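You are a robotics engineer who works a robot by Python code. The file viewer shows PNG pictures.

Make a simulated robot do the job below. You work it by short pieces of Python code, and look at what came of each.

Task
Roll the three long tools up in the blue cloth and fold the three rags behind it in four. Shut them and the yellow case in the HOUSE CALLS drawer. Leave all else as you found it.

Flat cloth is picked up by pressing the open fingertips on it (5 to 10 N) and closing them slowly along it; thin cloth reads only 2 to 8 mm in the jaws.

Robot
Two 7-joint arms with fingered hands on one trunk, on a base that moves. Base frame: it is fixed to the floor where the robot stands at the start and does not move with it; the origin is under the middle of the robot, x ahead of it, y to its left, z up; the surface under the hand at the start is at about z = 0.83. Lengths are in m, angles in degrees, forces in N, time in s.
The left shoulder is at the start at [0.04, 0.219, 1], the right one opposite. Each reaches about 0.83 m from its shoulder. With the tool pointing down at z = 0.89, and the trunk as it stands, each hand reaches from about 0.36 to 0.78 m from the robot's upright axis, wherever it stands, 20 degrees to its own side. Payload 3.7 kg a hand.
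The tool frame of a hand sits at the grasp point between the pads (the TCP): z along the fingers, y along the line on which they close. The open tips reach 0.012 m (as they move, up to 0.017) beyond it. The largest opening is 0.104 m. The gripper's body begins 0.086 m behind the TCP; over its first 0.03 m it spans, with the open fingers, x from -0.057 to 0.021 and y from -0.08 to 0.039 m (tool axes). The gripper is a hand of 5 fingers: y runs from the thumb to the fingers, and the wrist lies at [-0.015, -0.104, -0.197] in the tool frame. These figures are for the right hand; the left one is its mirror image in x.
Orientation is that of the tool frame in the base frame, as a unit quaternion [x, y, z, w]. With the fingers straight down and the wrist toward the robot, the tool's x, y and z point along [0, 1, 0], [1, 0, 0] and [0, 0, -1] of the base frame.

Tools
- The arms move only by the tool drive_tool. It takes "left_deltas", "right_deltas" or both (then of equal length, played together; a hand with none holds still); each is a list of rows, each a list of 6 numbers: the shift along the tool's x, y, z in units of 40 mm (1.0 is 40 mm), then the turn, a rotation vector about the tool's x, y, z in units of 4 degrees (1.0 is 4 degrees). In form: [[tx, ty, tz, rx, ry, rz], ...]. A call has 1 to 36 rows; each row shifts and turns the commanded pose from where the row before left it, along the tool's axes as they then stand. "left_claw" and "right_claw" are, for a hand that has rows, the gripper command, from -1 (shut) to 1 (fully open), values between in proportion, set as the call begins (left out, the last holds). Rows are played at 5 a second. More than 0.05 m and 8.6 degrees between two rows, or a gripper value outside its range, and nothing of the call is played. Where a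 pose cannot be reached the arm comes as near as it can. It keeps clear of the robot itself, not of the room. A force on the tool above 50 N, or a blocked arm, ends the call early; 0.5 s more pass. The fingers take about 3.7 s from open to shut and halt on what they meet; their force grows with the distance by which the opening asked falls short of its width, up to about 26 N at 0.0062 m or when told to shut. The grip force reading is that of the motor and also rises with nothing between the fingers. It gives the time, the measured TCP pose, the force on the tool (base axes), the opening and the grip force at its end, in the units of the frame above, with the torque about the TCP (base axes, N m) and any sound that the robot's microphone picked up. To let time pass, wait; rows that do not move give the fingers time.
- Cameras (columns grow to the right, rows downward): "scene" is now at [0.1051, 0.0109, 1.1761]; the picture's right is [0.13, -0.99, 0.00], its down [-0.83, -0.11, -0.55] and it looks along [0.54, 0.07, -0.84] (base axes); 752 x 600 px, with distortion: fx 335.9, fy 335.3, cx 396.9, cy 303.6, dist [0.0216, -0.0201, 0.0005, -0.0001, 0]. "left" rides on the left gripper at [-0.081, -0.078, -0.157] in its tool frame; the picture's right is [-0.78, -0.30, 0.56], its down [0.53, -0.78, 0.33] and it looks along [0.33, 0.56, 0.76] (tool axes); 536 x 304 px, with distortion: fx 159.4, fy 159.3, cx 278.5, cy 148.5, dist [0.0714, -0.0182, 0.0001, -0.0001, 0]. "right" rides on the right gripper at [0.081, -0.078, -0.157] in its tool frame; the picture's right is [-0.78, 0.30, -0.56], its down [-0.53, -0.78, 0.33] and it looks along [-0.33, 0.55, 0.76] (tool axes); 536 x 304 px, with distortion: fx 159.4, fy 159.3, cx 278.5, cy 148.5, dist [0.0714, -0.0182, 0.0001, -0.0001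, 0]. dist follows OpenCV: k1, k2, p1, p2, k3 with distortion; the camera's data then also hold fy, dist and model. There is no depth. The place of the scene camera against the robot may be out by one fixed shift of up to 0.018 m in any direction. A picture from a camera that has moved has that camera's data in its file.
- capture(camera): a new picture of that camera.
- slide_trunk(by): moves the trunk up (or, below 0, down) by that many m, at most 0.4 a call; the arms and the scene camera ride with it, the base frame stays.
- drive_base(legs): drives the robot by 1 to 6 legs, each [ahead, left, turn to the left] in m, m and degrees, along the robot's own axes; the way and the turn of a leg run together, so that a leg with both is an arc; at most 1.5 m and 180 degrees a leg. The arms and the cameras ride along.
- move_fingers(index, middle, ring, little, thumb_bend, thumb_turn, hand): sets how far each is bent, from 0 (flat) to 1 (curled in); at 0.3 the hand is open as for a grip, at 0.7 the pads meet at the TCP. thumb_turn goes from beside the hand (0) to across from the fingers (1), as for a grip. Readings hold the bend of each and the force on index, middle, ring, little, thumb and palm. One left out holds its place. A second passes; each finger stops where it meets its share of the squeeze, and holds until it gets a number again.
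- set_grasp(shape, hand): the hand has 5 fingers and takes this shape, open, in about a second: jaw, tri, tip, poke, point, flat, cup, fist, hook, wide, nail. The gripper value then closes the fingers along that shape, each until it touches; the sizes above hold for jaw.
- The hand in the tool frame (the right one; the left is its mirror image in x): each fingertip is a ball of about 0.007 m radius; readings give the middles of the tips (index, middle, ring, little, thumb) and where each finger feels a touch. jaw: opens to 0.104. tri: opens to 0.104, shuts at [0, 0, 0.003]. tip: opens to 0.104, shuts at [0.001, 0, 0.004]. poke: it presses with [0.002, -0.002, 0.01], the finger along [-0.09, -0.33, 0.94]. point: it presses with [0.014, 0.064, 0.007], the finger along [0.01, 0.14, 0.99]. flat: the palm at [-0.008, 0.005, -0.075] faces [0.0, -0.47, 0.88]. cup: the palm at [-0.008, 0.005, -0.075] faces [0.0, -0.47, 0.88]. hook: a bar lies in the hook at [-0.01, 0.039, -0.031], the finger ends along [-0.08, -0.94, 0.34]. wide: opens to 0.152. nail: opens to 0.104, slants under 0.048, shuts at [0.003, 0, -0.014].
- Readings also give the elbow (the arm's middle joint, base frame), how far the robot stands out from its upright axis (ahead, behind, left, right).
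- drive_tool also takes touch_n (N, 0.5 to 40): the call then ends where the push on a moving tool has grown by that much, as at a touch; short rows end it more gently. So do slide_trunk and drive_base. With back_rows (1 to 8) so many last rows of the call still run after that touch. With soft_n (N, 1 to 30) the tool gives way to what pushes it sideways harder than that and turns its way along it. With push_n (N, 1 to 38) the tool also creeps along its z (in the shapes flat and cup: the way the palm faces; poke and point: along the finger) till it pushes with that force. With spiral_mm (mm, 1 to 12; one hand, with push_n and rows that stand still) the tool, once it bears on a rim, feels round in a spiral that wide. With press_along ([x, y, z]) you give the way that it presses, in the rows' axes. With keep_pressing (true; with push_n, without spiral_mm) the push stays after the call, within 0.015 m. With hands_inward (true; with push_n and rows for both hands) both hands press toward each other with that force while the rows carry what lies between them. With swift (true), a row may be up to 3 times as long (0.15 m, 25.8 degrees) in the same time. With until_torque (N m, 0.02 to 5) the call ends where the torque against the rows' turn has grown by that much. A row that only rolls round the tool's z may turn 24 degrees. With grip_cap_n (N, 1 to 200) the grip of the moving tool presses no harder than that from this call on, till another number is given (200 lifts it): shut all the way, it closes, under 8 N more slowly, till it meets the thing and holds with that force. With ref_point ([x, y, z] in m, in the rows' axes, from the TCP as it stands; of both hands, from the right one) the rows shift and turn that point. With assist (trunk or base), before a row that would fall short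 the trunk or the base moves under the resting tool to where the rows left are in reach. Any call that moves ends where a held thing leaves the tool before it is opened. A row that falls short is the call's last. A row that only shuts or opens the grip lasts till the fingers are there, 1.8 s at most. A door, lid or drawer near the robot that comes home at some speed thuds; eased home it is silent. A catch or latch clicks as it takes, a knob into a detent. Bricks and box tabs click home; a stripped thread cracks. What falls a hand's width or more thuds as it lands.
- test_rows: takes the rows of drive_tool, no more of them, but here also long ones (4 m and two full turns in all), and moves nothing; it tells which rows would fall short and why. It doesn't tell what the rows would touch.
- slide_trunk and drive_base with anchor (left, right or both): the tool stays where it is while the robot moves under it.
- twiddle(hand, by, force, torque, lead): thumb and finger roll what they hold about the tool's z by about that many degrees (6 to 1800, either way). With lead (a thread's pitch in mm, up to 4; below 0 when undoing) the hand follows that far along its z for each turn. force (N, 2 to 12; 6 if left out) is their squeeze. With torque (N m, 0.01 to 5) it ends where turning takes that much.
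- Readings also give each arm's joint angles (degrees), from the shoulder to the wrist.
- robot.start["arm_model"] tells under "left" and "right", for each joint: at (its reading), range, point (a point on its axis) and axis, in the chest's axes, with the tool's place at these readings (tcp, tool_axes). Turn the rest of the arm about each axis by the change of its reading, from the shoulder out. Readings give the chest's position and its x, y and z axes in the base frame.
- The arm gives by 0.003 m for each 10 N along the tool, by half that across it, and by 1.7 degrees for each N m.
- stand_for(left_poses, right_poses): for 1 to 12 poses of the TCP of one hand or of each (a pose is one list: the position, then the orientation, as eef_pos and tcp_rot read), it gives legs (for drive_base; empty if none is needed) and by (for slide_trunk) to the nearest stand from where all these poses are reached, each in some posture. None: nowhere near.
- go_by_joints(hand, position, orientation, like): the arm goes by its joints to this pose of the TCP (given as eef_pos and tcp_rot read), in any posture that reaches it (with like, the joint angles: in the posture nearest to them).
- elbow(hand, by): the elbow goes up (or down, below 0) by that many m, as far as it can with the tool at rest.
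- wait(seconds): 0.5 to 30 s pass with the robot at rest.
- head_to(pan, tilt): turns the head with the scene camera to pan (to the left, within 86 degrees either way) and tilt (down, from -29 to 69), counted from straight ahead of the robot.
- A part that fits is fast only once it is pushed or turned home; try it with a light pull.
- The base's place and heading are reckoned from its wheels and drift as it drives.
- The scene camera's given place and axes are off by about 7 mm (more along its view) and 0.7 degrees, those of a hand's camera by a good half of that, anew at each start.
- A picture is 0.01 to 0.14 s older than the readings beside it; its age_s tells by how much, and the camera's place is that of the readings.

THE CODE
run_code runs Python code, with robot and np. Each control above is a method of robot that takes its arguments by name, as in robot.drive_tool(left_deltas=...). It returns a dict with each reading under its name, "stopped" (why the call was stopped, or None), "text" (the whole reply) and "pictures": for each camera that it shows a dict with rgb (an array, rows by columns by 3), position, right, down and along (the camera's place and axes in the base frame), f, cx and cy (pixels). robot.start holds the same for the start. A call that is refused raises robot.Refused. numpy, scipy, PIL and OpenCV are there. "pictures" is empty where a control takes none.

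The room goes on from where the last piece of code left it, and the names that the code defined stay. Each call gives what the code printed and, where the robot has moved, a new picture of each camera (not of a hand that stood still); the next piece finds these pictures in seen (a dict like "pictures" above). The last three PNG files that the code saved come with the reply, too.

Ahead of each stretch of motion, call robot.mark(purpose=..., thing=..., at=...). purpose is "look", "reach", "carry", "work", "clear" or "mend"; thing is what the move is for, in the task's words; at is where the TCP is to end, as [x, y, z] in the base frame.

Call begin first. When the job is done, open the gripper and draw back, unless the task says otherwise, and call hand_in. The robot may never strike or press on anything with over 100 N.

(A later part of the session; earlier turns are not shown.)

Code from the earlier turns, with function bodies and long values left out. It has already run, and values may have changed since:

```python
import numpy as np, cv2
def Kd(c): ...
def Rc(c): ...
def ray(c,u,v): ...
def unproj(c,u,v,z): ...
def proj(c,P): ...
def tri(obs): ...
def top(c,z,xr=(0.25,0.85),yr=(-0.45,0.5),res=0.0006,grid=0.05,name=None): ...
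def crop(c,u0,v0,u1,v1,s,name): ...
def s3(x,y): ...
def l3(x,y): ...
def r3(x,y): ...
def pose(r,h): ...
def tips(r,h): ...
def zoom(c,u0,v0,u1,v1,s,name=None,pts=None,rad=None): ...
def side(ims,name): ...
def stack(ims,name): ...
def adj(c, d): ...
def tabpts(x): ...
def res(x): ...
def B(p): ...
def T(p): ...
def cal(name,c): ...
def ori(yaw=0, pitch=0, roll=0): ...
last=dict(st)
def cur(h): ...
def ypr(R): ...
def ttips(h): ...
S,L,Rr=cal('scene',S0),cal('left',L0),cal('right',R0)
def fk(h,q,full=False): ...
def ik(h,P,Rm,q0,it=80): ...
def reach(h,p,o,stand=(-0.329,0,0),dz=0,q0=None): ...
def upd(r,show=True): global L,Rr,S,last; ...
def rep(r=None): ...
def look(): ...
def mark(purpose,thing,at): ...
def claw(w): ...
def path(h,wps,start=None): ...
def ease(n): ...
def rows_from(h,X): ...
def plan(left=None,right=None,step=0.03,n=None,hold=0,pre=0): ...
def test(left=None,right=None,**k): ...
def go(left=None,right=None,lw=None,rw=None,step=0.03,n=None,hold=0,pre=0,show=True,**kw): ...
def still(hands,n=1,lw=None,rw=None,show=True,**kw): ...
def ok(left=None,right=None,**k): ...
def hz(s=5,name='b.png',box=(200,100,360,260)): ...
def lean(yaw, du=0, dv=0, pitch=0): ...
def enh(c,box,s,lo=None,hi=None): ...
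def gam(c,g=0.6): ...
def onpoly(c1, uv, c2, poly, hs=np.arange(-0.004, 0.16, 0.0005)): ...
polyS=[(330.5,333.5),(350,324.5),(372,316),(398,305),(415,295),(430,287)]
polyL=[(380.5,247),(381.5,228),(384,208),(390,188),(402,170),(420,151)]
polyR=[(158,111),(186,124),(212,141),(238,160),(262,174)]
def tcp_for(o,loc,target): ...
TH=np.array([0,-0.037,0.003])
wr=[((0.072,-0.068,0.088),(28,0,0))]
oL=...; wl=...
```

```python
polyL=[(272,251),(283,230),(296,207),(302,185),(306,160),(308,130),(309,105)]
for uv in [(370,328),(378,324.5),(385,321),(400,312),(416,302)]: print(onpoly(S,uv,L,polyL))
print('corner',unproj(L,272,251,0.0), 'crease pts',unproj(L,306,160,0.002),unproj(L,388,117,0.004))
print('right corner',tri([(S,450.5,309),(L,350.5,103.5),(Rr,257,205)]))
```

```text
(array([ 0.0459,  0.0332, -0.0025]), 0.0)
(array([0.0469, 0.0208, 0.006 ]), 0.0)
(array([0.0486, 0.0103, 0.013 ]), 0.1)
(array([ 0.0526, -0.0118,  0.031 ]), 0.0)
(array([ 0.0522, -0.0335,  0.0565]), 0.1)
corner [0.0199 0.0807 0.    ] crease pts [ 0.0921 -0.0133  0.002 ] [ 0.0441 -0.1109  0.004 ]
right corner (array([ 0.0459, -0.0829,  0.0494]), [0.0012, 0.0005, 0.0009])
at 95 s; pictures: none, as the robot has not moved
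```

```python
oL=(-20,26,0); TH=np.array([0,-0.050,0.003])
pts=[(0.034,0.015,0.011),(0.05,0.002,0.010),(0.067,0.004,0.010),(0.066,0.03,0.010),(0.058,0.05,0.011)]
wl=[(tcp_for(oL,TH,q),oL) for q in pts]
if ok(wl,step=0.01):
    r=go(wl,None,lw=0.085,step=0.01)
    look()
    print(ttips('left'))
    zoom(S,290,220,490,360,8,'a.png'); side([zoom(gam(L,.8),200,80,400,280,4,pts=ttips('left'),rad=.007),zoom(gam(Rr,.8),100,40,320,260,4)],'b.png')
```

```text
t99.3 L [0.0991 0.0347 0.0354] [-20.2  25.9  -0.1] F [0.4 0.3 0. ] w 0.0845 g 0.0 ff [0.1, 0.0, 0.0, 0.0, 0.0, 0.1] q [  83   37 -105  137    8  -78   94]
 t99.3 R [ 0.0718 -0.0681  0.0876] [27.7  0.1 -0.2] F [ 0.2 -0.1 -0.1] w 0.0 g 26.4 ff [0.0, 0.0, 0.1, 0.0, 0.0, 0.0] q [ 99  43 -94 131  63 -71  66]
   left joints allow a turn about the tool's z of : [80.0, -40.0]
[[0.14   0.0125 0.0528]
 [0.1462 0.0294 0.054 ]
 [0.151  0.046  0.0574]
 [0.1476 0.0609 0.0699]
 [0.0577 0.0511 0.0105]]
at 99 s; pictures: scene, left, a.png, b.png
```

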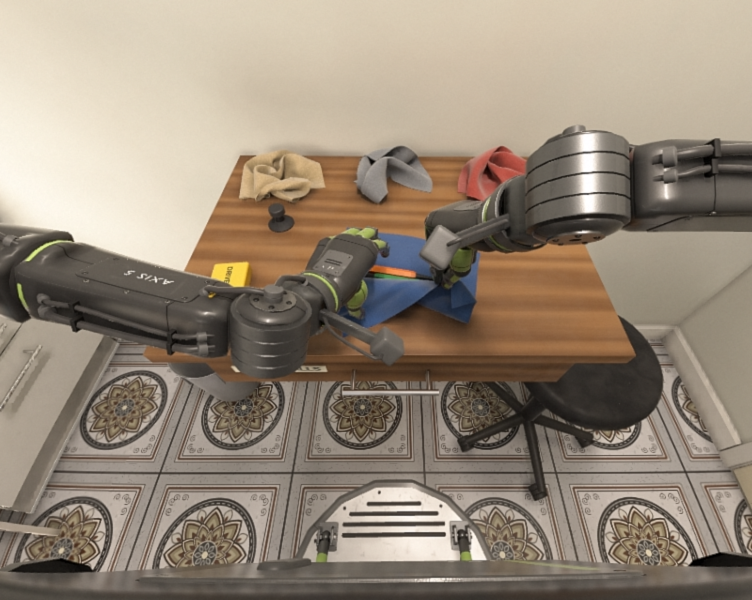

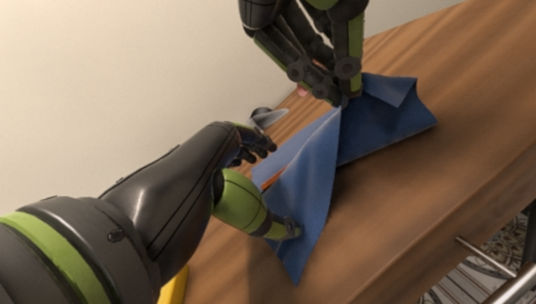

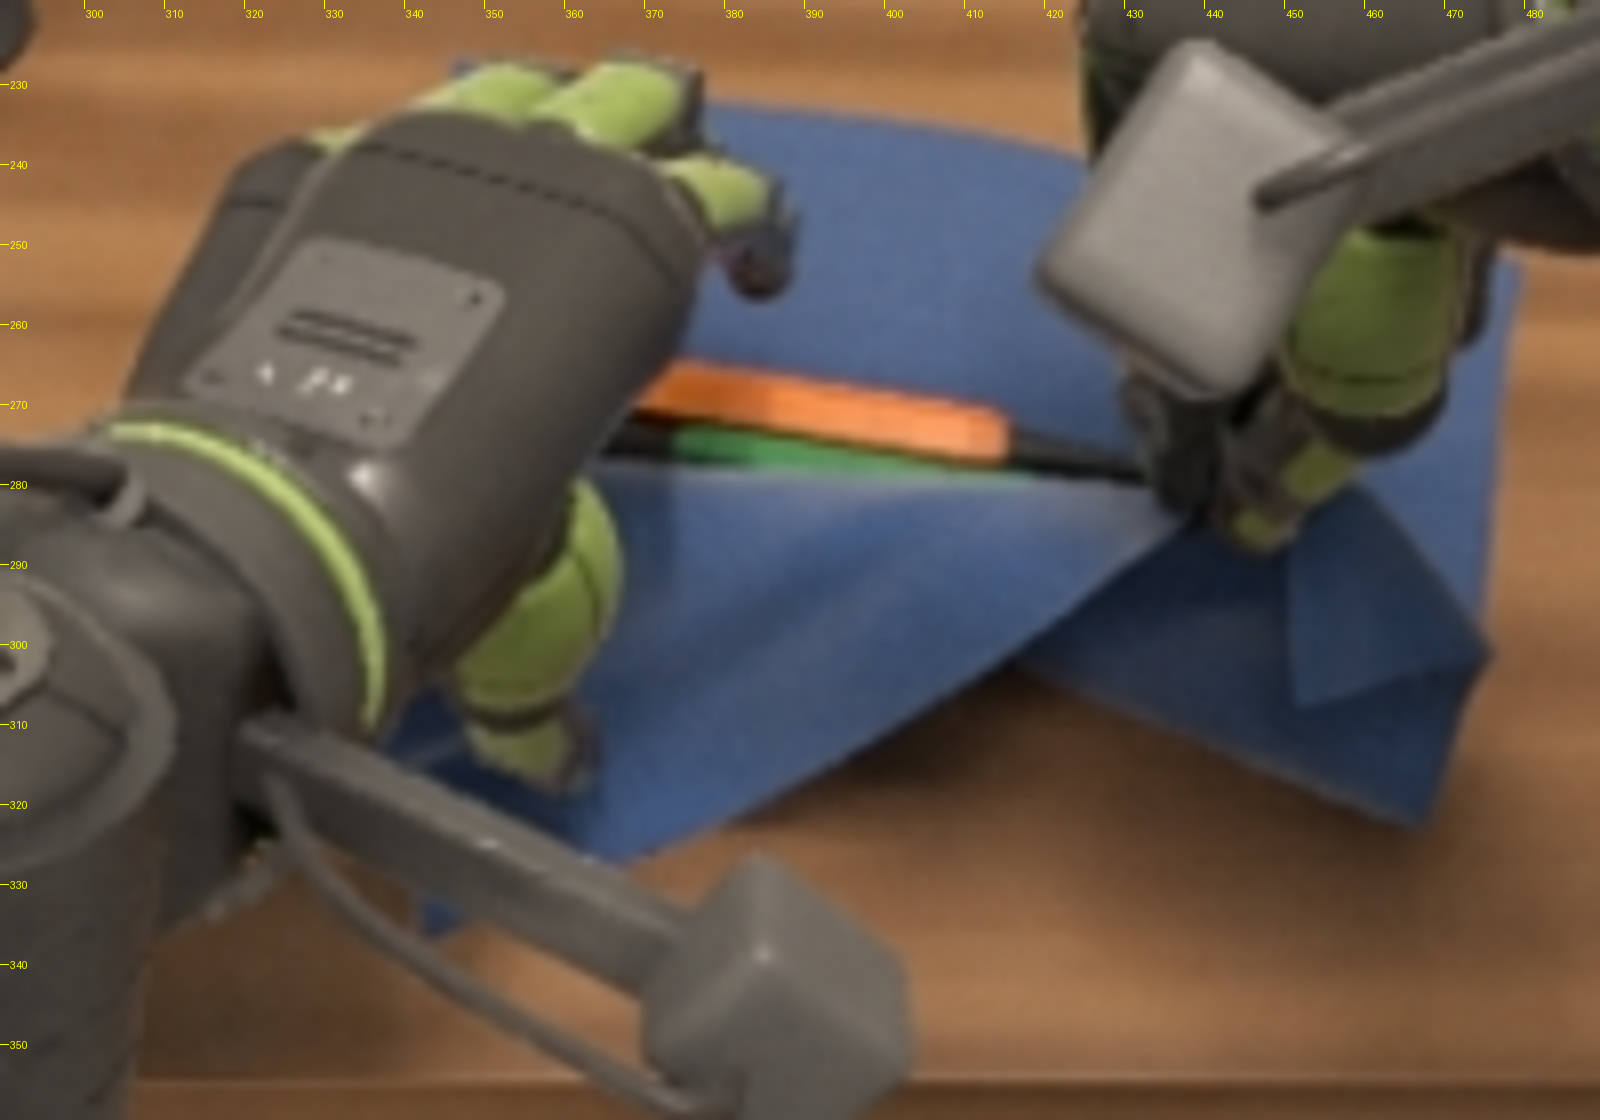

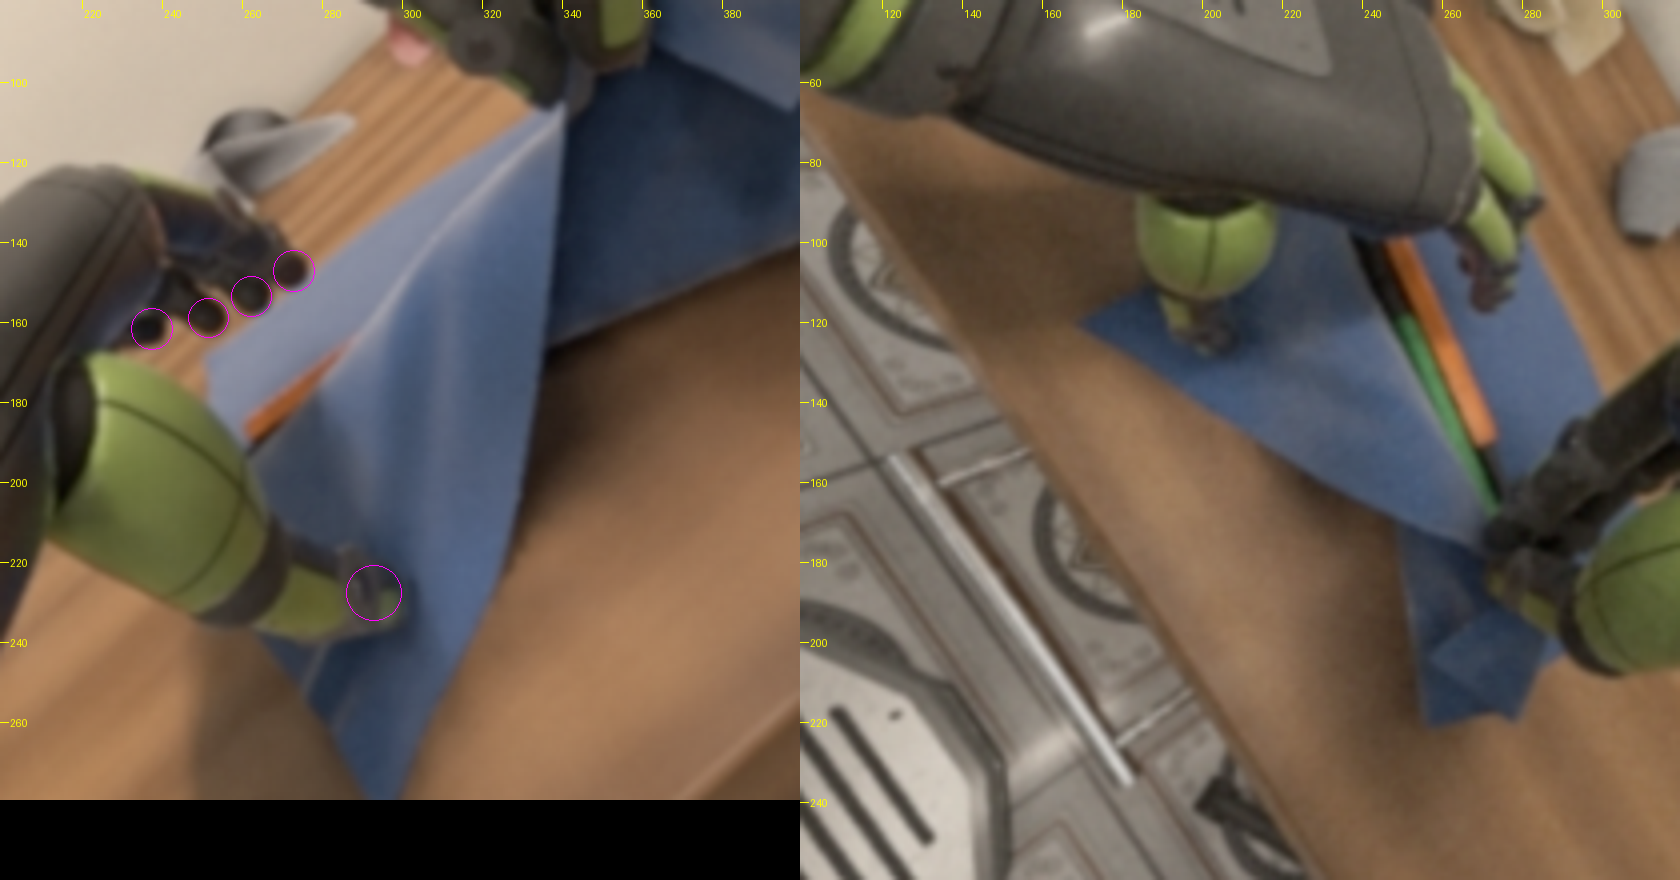

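```python
wl=[((0.092,0.042,0.048),(-21,18,0)),((0.058,0.06,0.035),(-25,-2,0)),((0.049,0.063,0.02),(-25,-2.5,0))]
if ok(wl):
    r=go(wl,None,lw=0.03,step=0.02,hold=3)
    look()
    print(ttips('left'))
    side([top(gam(L,.8),-0.001,xr=(-0.02,0.16),yr=(-0.04,0.16),res=0.00025,grid=0.02),top(gam(Rr,.8),0.005,xr=(-0.02,0.16),yr=(-0.04,0.16),res=0.00025,grid=0.02)],'b.png')
```

```text
t102.0 L [0.0486 0.0635 0.0195] [-24.8  -2.5   0.2] F [0.5 0.3 0.1] w 0.0292 g 0.1 ff [0.1, 0.0, 0.0, 0.0, 0.0, 0.1] q [  93   40 -102  134   51  -72   78]
 t102.0 R [ 0.0718 -0.068   0.0875] [27.7 -0.  -0.2] F [ 0.   0.  -0.3] w 0.0 g 25.8 ff [0.0, 0.0, 0.0, 0.1, 0.1, 0.0] q [ 99  43 -94 131  63 -71  66]
   left_mean force : [0.5, 0.23, 0.15]
   right_mean force : [0.06, -0.09, -0.26]
   left joints allow a turn about the tool's z of : [190.0, -100.0]
[[0.0657 0.0491 0.0144]
 [0.0733 0.0642 0.0142]
 [0.0806 0.0788 0.0184]
 [0.0894 0.0915 0.0305]
 [0.0274 0.0731 0.0175]]
at 102 s; pictures: scene, left, b.png
```

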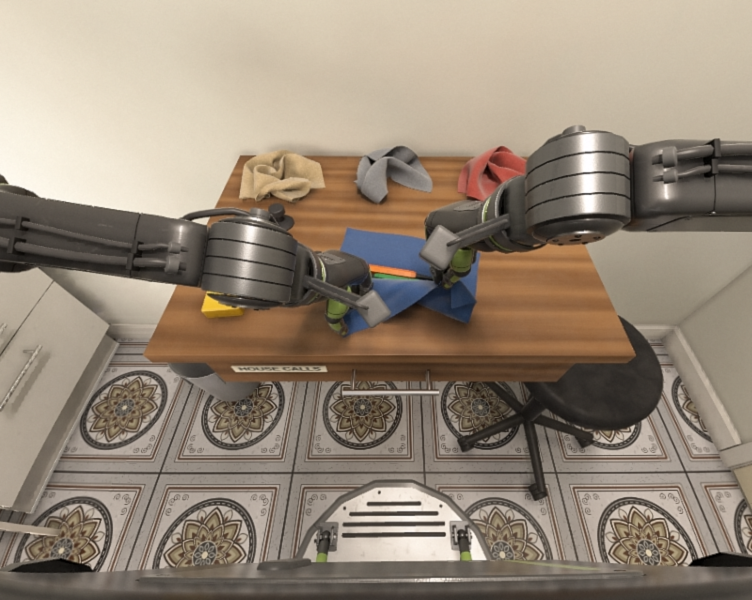

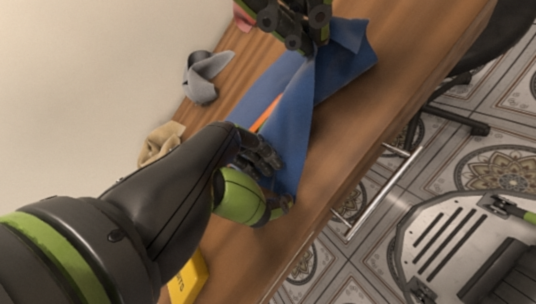

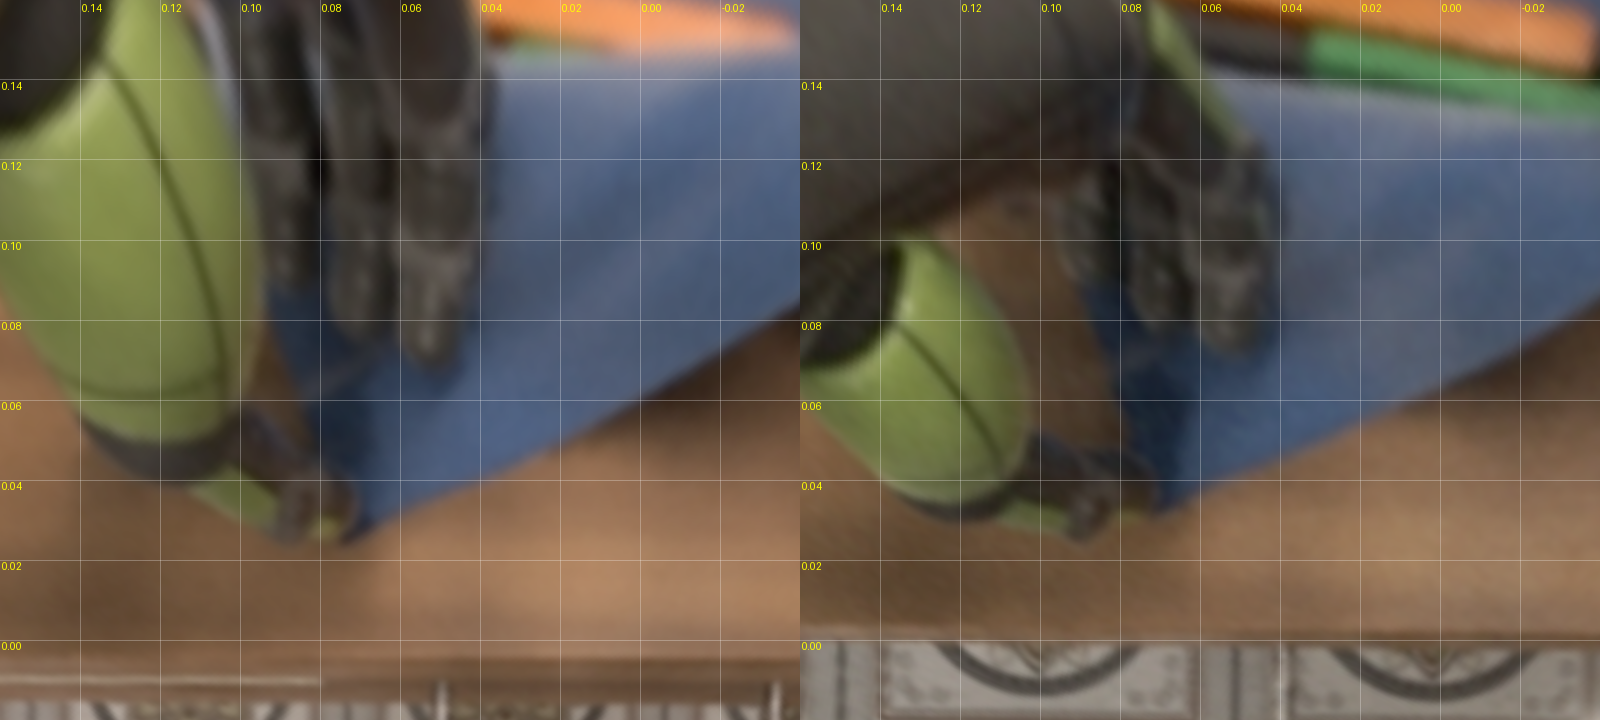

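```python
r=go([((0.049,0.060,0.0125),(-25,-2.5,0))],None,n=2,show=False)
r=still(['left'],n=3,push_n=7,show=False)
r=still(['left'],n=6,lw=0,push_n=7)
print(np.array(last['left_fingertips']))
r=go([((0.056,0.064,0.03),(-25,-2,0)),((0.075,0.074,0.058),lean(-25,-4))],[((0.068,-0.066,0.075),lean(27,-4))],step=0.015)
look()
zoom(S,290,200,490,340,8,'a.png'); hz(box=(180,40,400,260),s=4)
```

```text
t106.6 L [0.0497 0.059  0.0082] [-24.9  -2.3  -0.2] F [1.3 0.5 6.3] w 0.0 g 25.6 ff [0.1, 0.1, 0.0, 0.1, 0.0, 0.0] q [  91   39 -102  133   48  -71   78]
 t106.6 R [ 0.0717 -0.0682  0.0876] [27.7  0.1 -0.2] F [ 0.  -0.1 -0.3] w 0.0 g 25.8 ff [0.1, 0.0, 0.1, 0.0, 0.0, 0.1] q [ 99  43 -94 131  63 -71  66]
   left_mean force : [0.52, 0.6, 5.73]
   right_mean force : [0.04, -0.14, -0.3]
   left joints allow a turn about the tool's z of : [190.0, -90.0]
[[-0.0073  0.0019  0.0037]
 [ 0.0124 -0.0022  0.0028]
 [ 0.0286  0.0006  0.0013]
 [ 0.0428  0.002  -0.0127]
 [ 0.0021  0.0009  0.0023]]
 t108.3 L [0.0743 0.0742 0.0543] [-25.3  -3.7  -1.6] F [-0.2  0.3  0. ] w 0.0 g 2.5 ff [0.1, 0.1, 0.0, 0.0, 0.1, 0.0] q [ 96  43 -97 129  62 -69  68]
 t108.3 R [ 0.0679 -0.0658  0.0746] [27.1 -3.8  1.9] F [ 0.3 -0.1  0. ] w 0.0 g 26.3 ff [0.1, 0.0, 0.1, 0.0, 0.0, 0.0] q [ 98  42 -94 129  66 -70  65]
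   left joints allow a turn about the tool's z of : [220.0, -150.0]
   right joints allow a turn about the tool's z of : [150.0, -220.0]
at 108 s; pictures: scene, right, left, a.png, b.png
```

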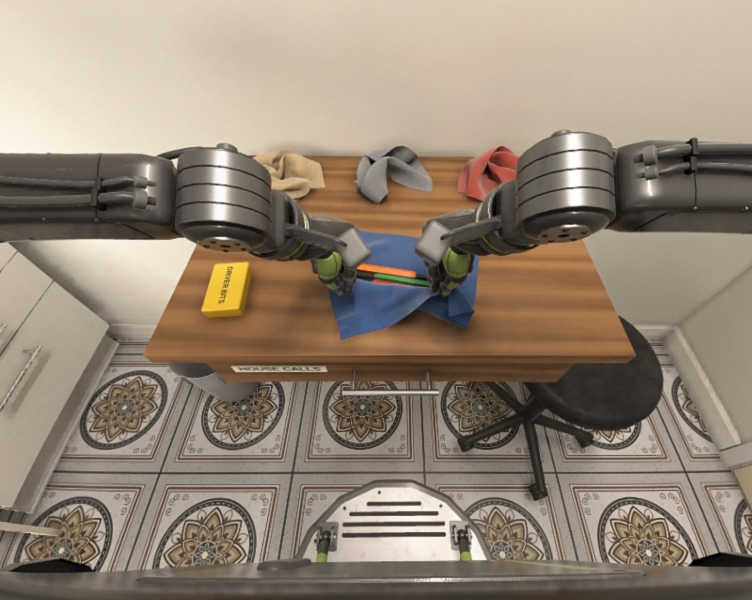

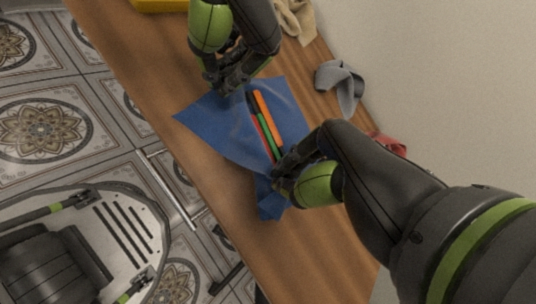

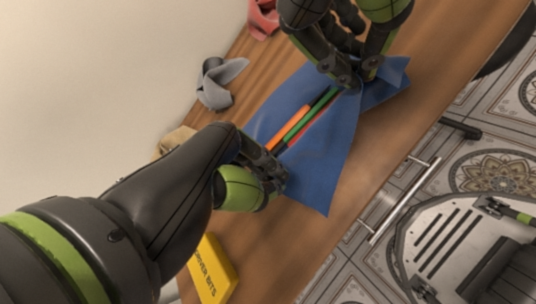

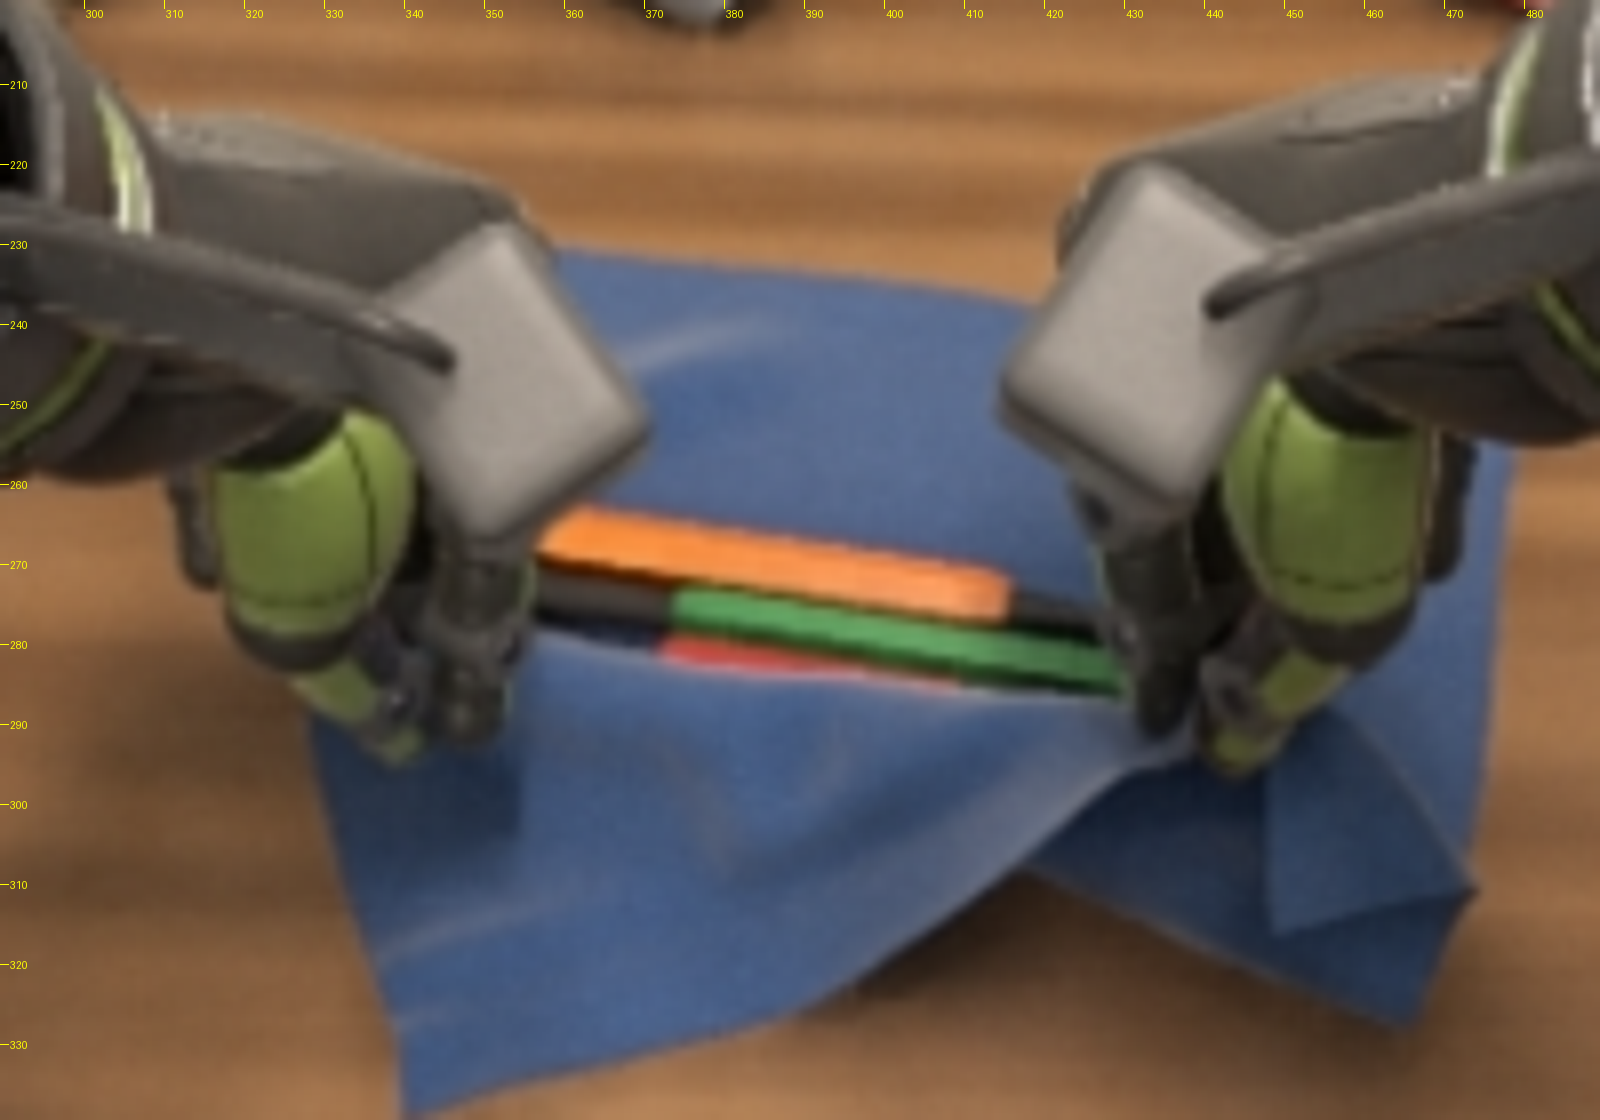

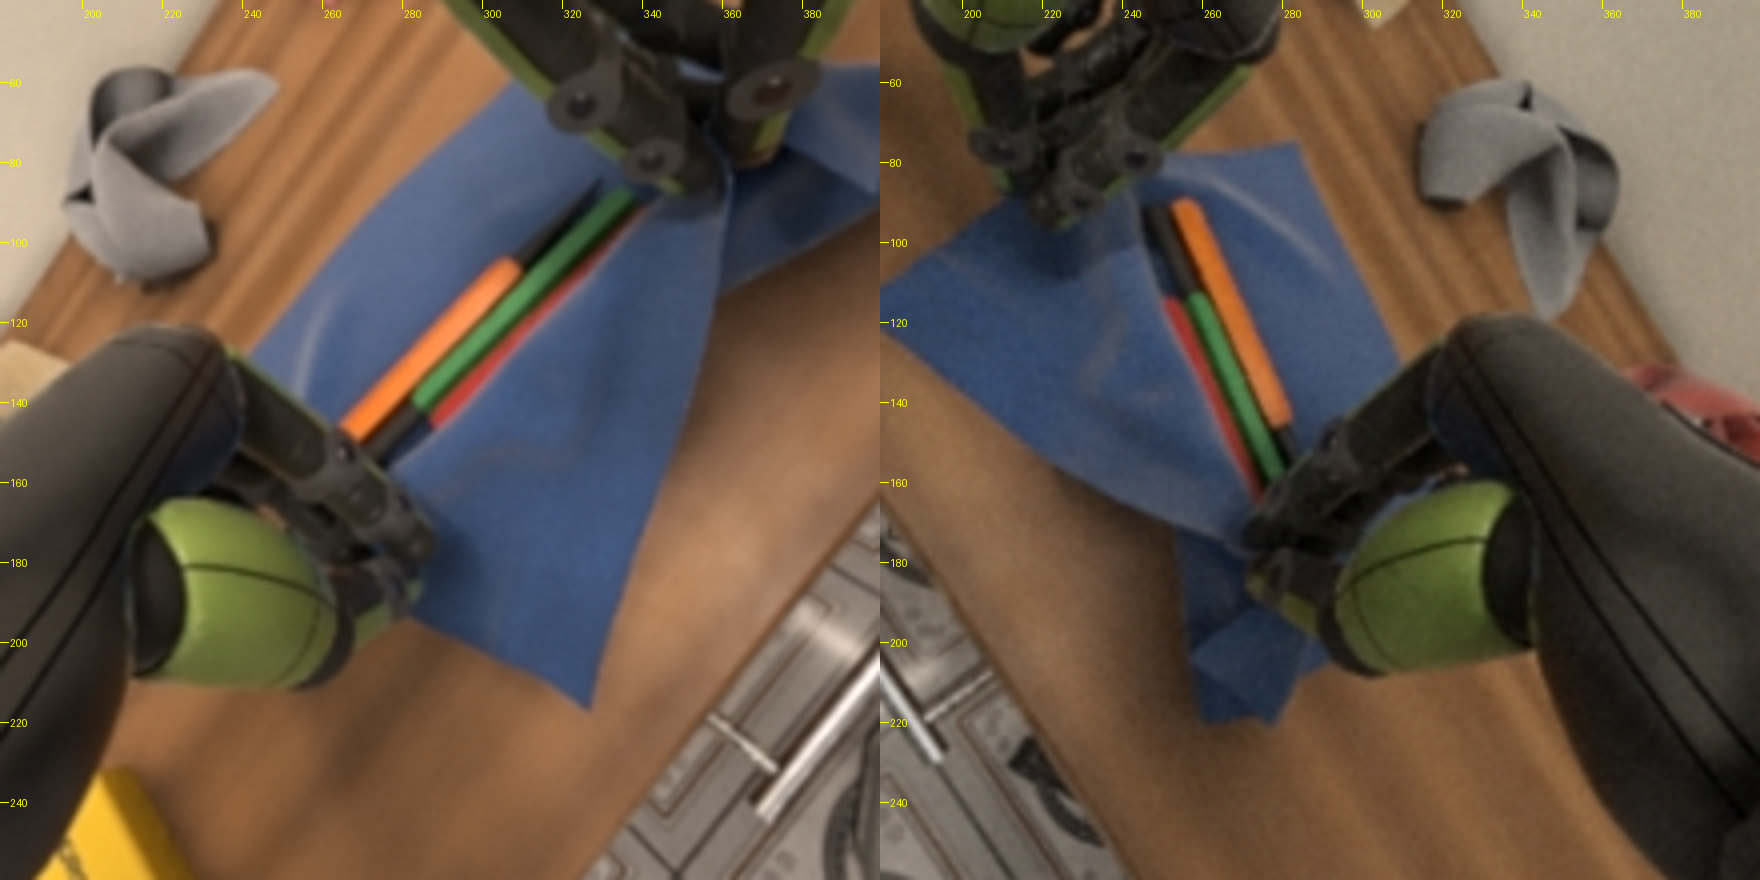

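```python
c0=unproj(L,326.5,216.5,0.0); print(c0,unproj(S,340,340,0.002))
def pinch(hands,push=9,w=0.045,show=True):
    still(hands,n=3,push_n=push,show=False)
    k={('lw' if h=='left' else 'rw'):0 for h in hands}
    r=still(hands,n=int(w/0.028*5)+2,push_n=push,show=show,**k)
    for h in hands:
        f=np.array(last[h+'_fingertips']); print(h,'gap index/middle - thumb',np.round(f[:2,1]-f[4,1],4))
    return r
dg=np.array([0.866,-0.5,0]); pt=c0+0.040*dg
r=go([(pt+[0.004,0.003,0.035],(-29,-2,0)),(pt+[0,0,0.013],(-30,-2,0))],None,lw=0.046,step=0.015,hold=2)
pinch(['left'])
look(); hz(box=(200,60,400,260),s=4)
```

```text
[0.0197 0.0775 0.    ] [0.0219 0.0757 0.002 ]
 t110.1 L [0.0543 0.0575 0.0128] [-29.5  -2.3  -0.2] F [ 0.1  0.2 -0.1] w 0.0456 g 0.0 ff [0.0, 0.1, 0.0, 0.0, 0.1, 0.1] q [  92   40 -102  132   50  -67   72]
 t110.1 R [ 0.068  -0.0659  0.0747] [27.1 -3.7  1.8] F [ 0.4 -0.  -0.1] w 0.0 g 25.4 ff [0.0, 0.1, 0.0, 0.0, 0.1, 0.0] q [ 98  42 -94 129  66 -70  65]
   left_mean force : [0.19, 0.28, -0.08]
   right_mean force : [0.4, -0.13, -0.08]
   left joints allow a turn about the tool's z of : [190.0, -100.0]
 t115.8 L [0.0552 0.0562 0.0087] [-29.6  -1.8  -0. ] F [-0.2 -0.1  8.5] w 0.0 g 25.7 ff [0.0, 1.0, 0.0, 0.0, 0.0, 0.0] q [  91   40 -102  132   49  -67   72]
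 t115.8 R [ 0.0676 -0.0661  0.0749] [27.1 -3.7  1.8] F [ 0.4  0.4 -0.2] w 0.0 g 26.2 ff [0.0, 0.1, 0.0, 0.1, 0.0, 0.0] q [ 98  42 -94 129  66 -70  65]
   left_mean force : [0.62, -0.54, 8.61]
   left_touch : [None, [0.0099, -0.0011, 0.0119], None, None, None]
   right_mean force : [0.44, 0.33, -0.19]
   left joints allow a turn about the tool's z of : [190.0, -90.0]
left gap index/middle - thumb [ 0.0026 -0.0002]
at 116 s; pictures: scene, left, b.png
```

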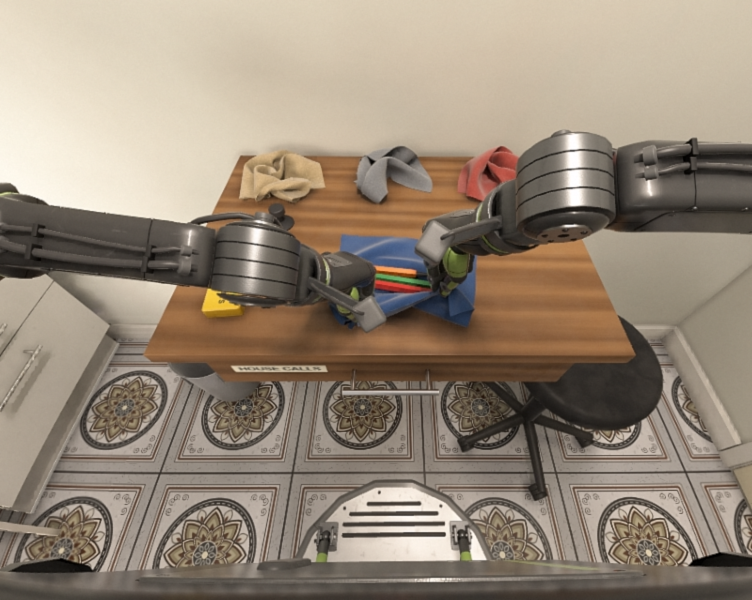

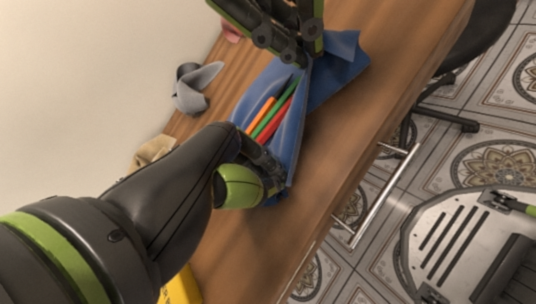

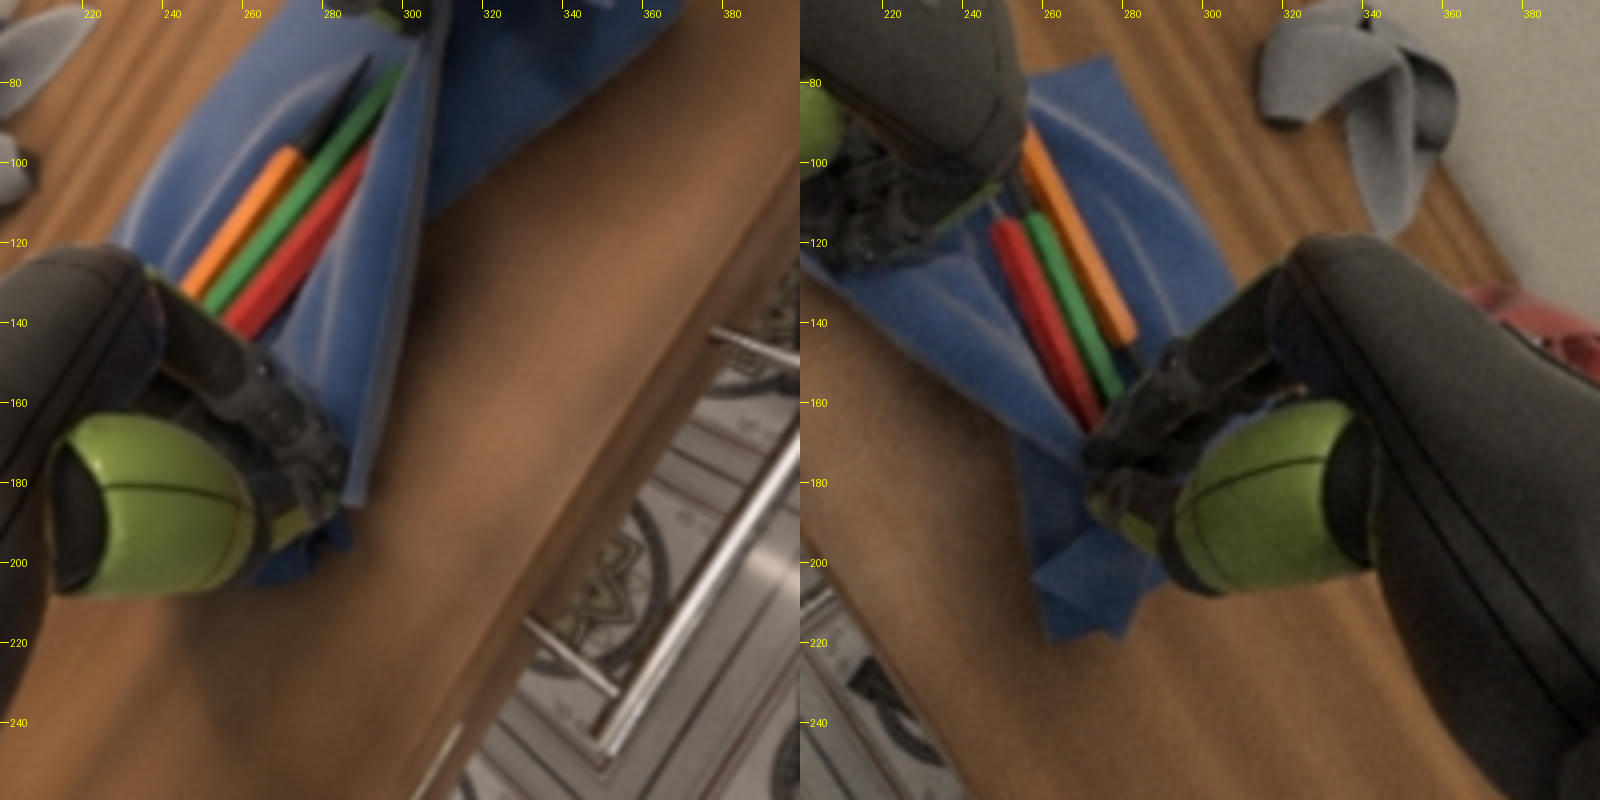

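```python
r=go([((0.058,0.060,0.03),(-29,-2,0)),((0.075,0.070,0.062),lean(-28,-4))],None,step=0.015)
look()
zoom(S,290,200,490,340,8,'a.png'); hz(box=(180,40,400,260),s=4)
```

```text
t117.5 L [0.0742 0.0711 0.0576] [-28.1  -3.6  -2.1] F [ 0.  -0.1 -0.3] w 0.0 g 25.5 ff [0.1, 0.1, 0.0, 0.1, 0.1, 0.0] q [ 96  43 -97 128  64 -67  64]
 t117.5 R [ 0.0679 -0.0659  0.0749] [27.1 -3.8  1.9] F [ 0.3  0.4 -0.2] w 0.0 g 26.1 ff [0.1, 0.0, 0.1, 0.0, 0.0, 0.0] q [ 98  42 -94 129  66 -70  65]
   left joints allow a turn about the tool's z of : [220.0, -150.0]
at 117 s; pictures: scene, left, a.png, b.png
```

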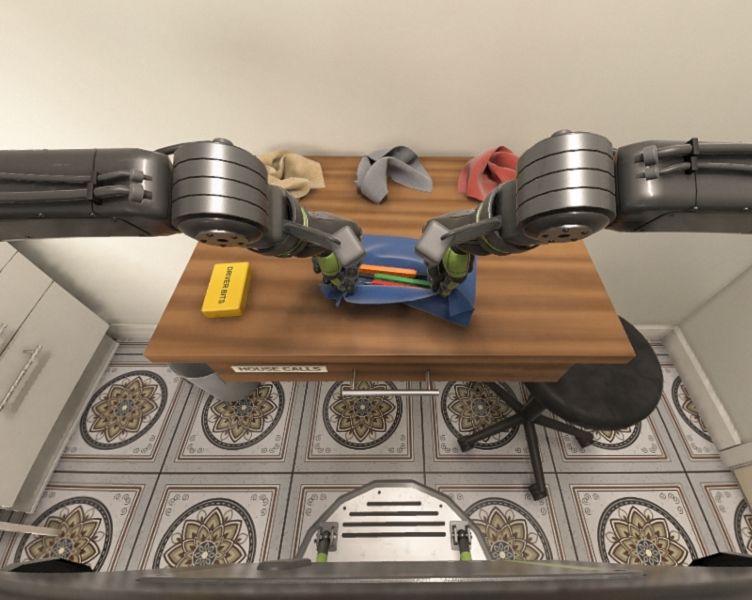

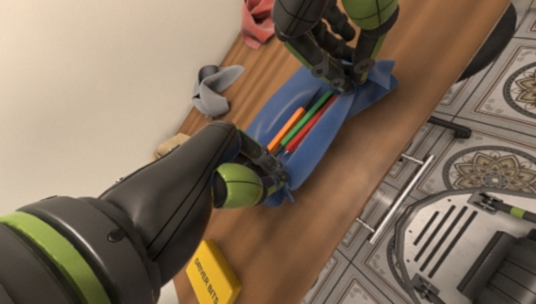

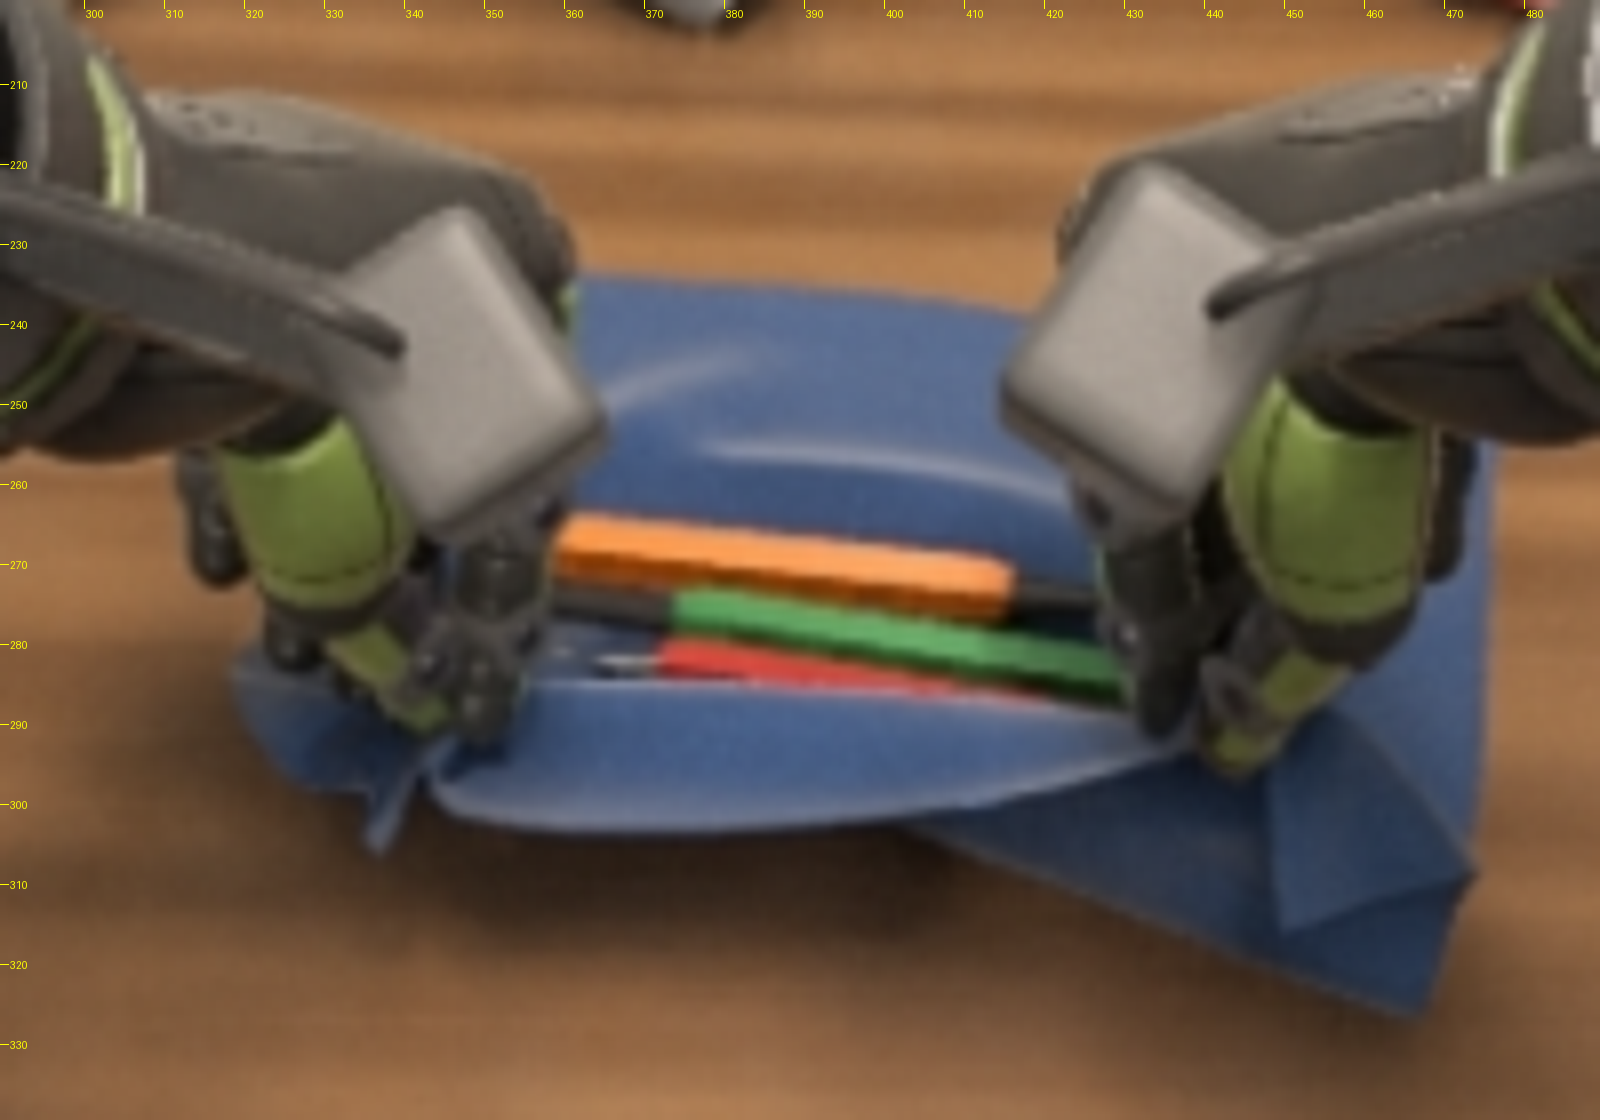

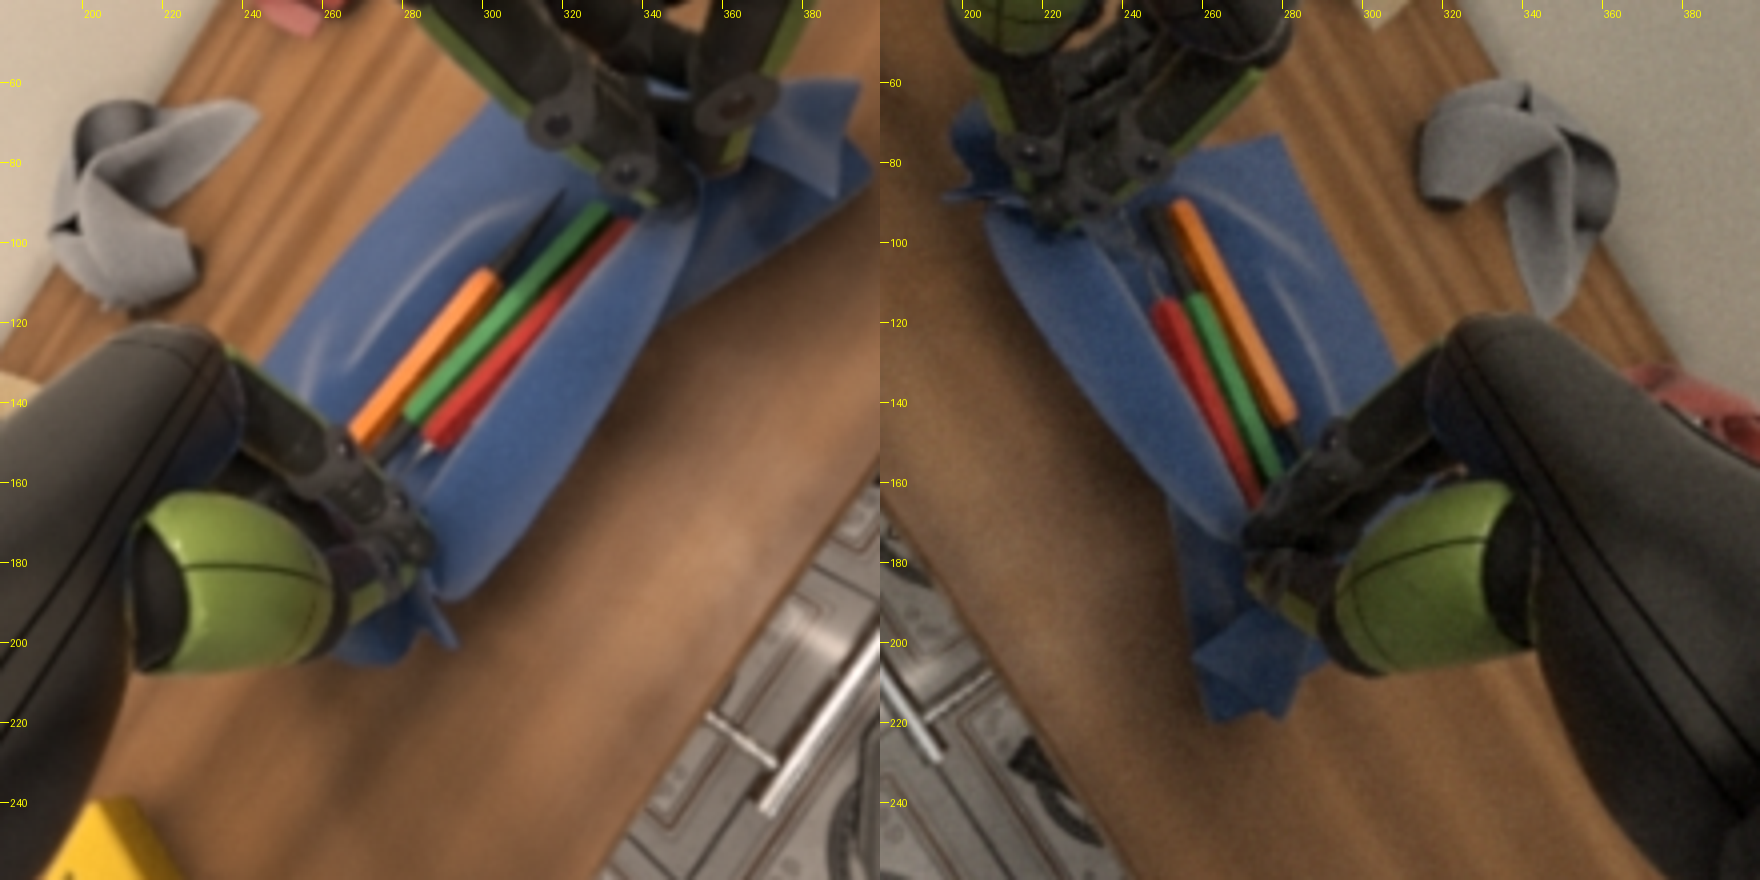

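```python
mark('work','roll the tools up in the blue cloth',(0.165,0.083,0.03))
wl=[((0.095,0.083,0.064),lean(-28,-12)),((0.135,0.083,0.056),lean(-28,-28))]
wr=[((0.082,-0.076,0.074),lean(25,-12)),((0.118,-0.076,0.064),lean(23,-28))]
if ok(wl,wr,step=0.014):
    r=go(wl,wr,step=0.014)
    look()
    zoom(S,290,190,490,330,8,'a.png'); hz(box=(180,40,400,260),s=4)
```

```text
t120.0 L [0.1346 0.0812 0.0569] [-25.2 -25.1 -12.8] F [-1.  -5.9  0.3] w 0.0 g 26.0 ff [0.0, 0.1, 0.0, 0.1, 0.1, 0.1] q [ 95  35 -94  94  98 -71  35]
 t120.0 R [ 0.1184 -0.074   0.0651] [ 20.6 -25.9  10.9] F [ 1.2  5.7 -0.1] w 0.0 g 26.1 ff [0.0, 0.0, 0.0, 0.0, 0.0, 0.0] q [ 94  35 -92  99  94 -75  44]
   left joints allow a turn about the tool's z of : [100.0, -130.0]
   right joints allow a turn about the tool's z of : [130.0, -110.0]
at 120 s; pictures: scene, right, left, a.png, b.png
```

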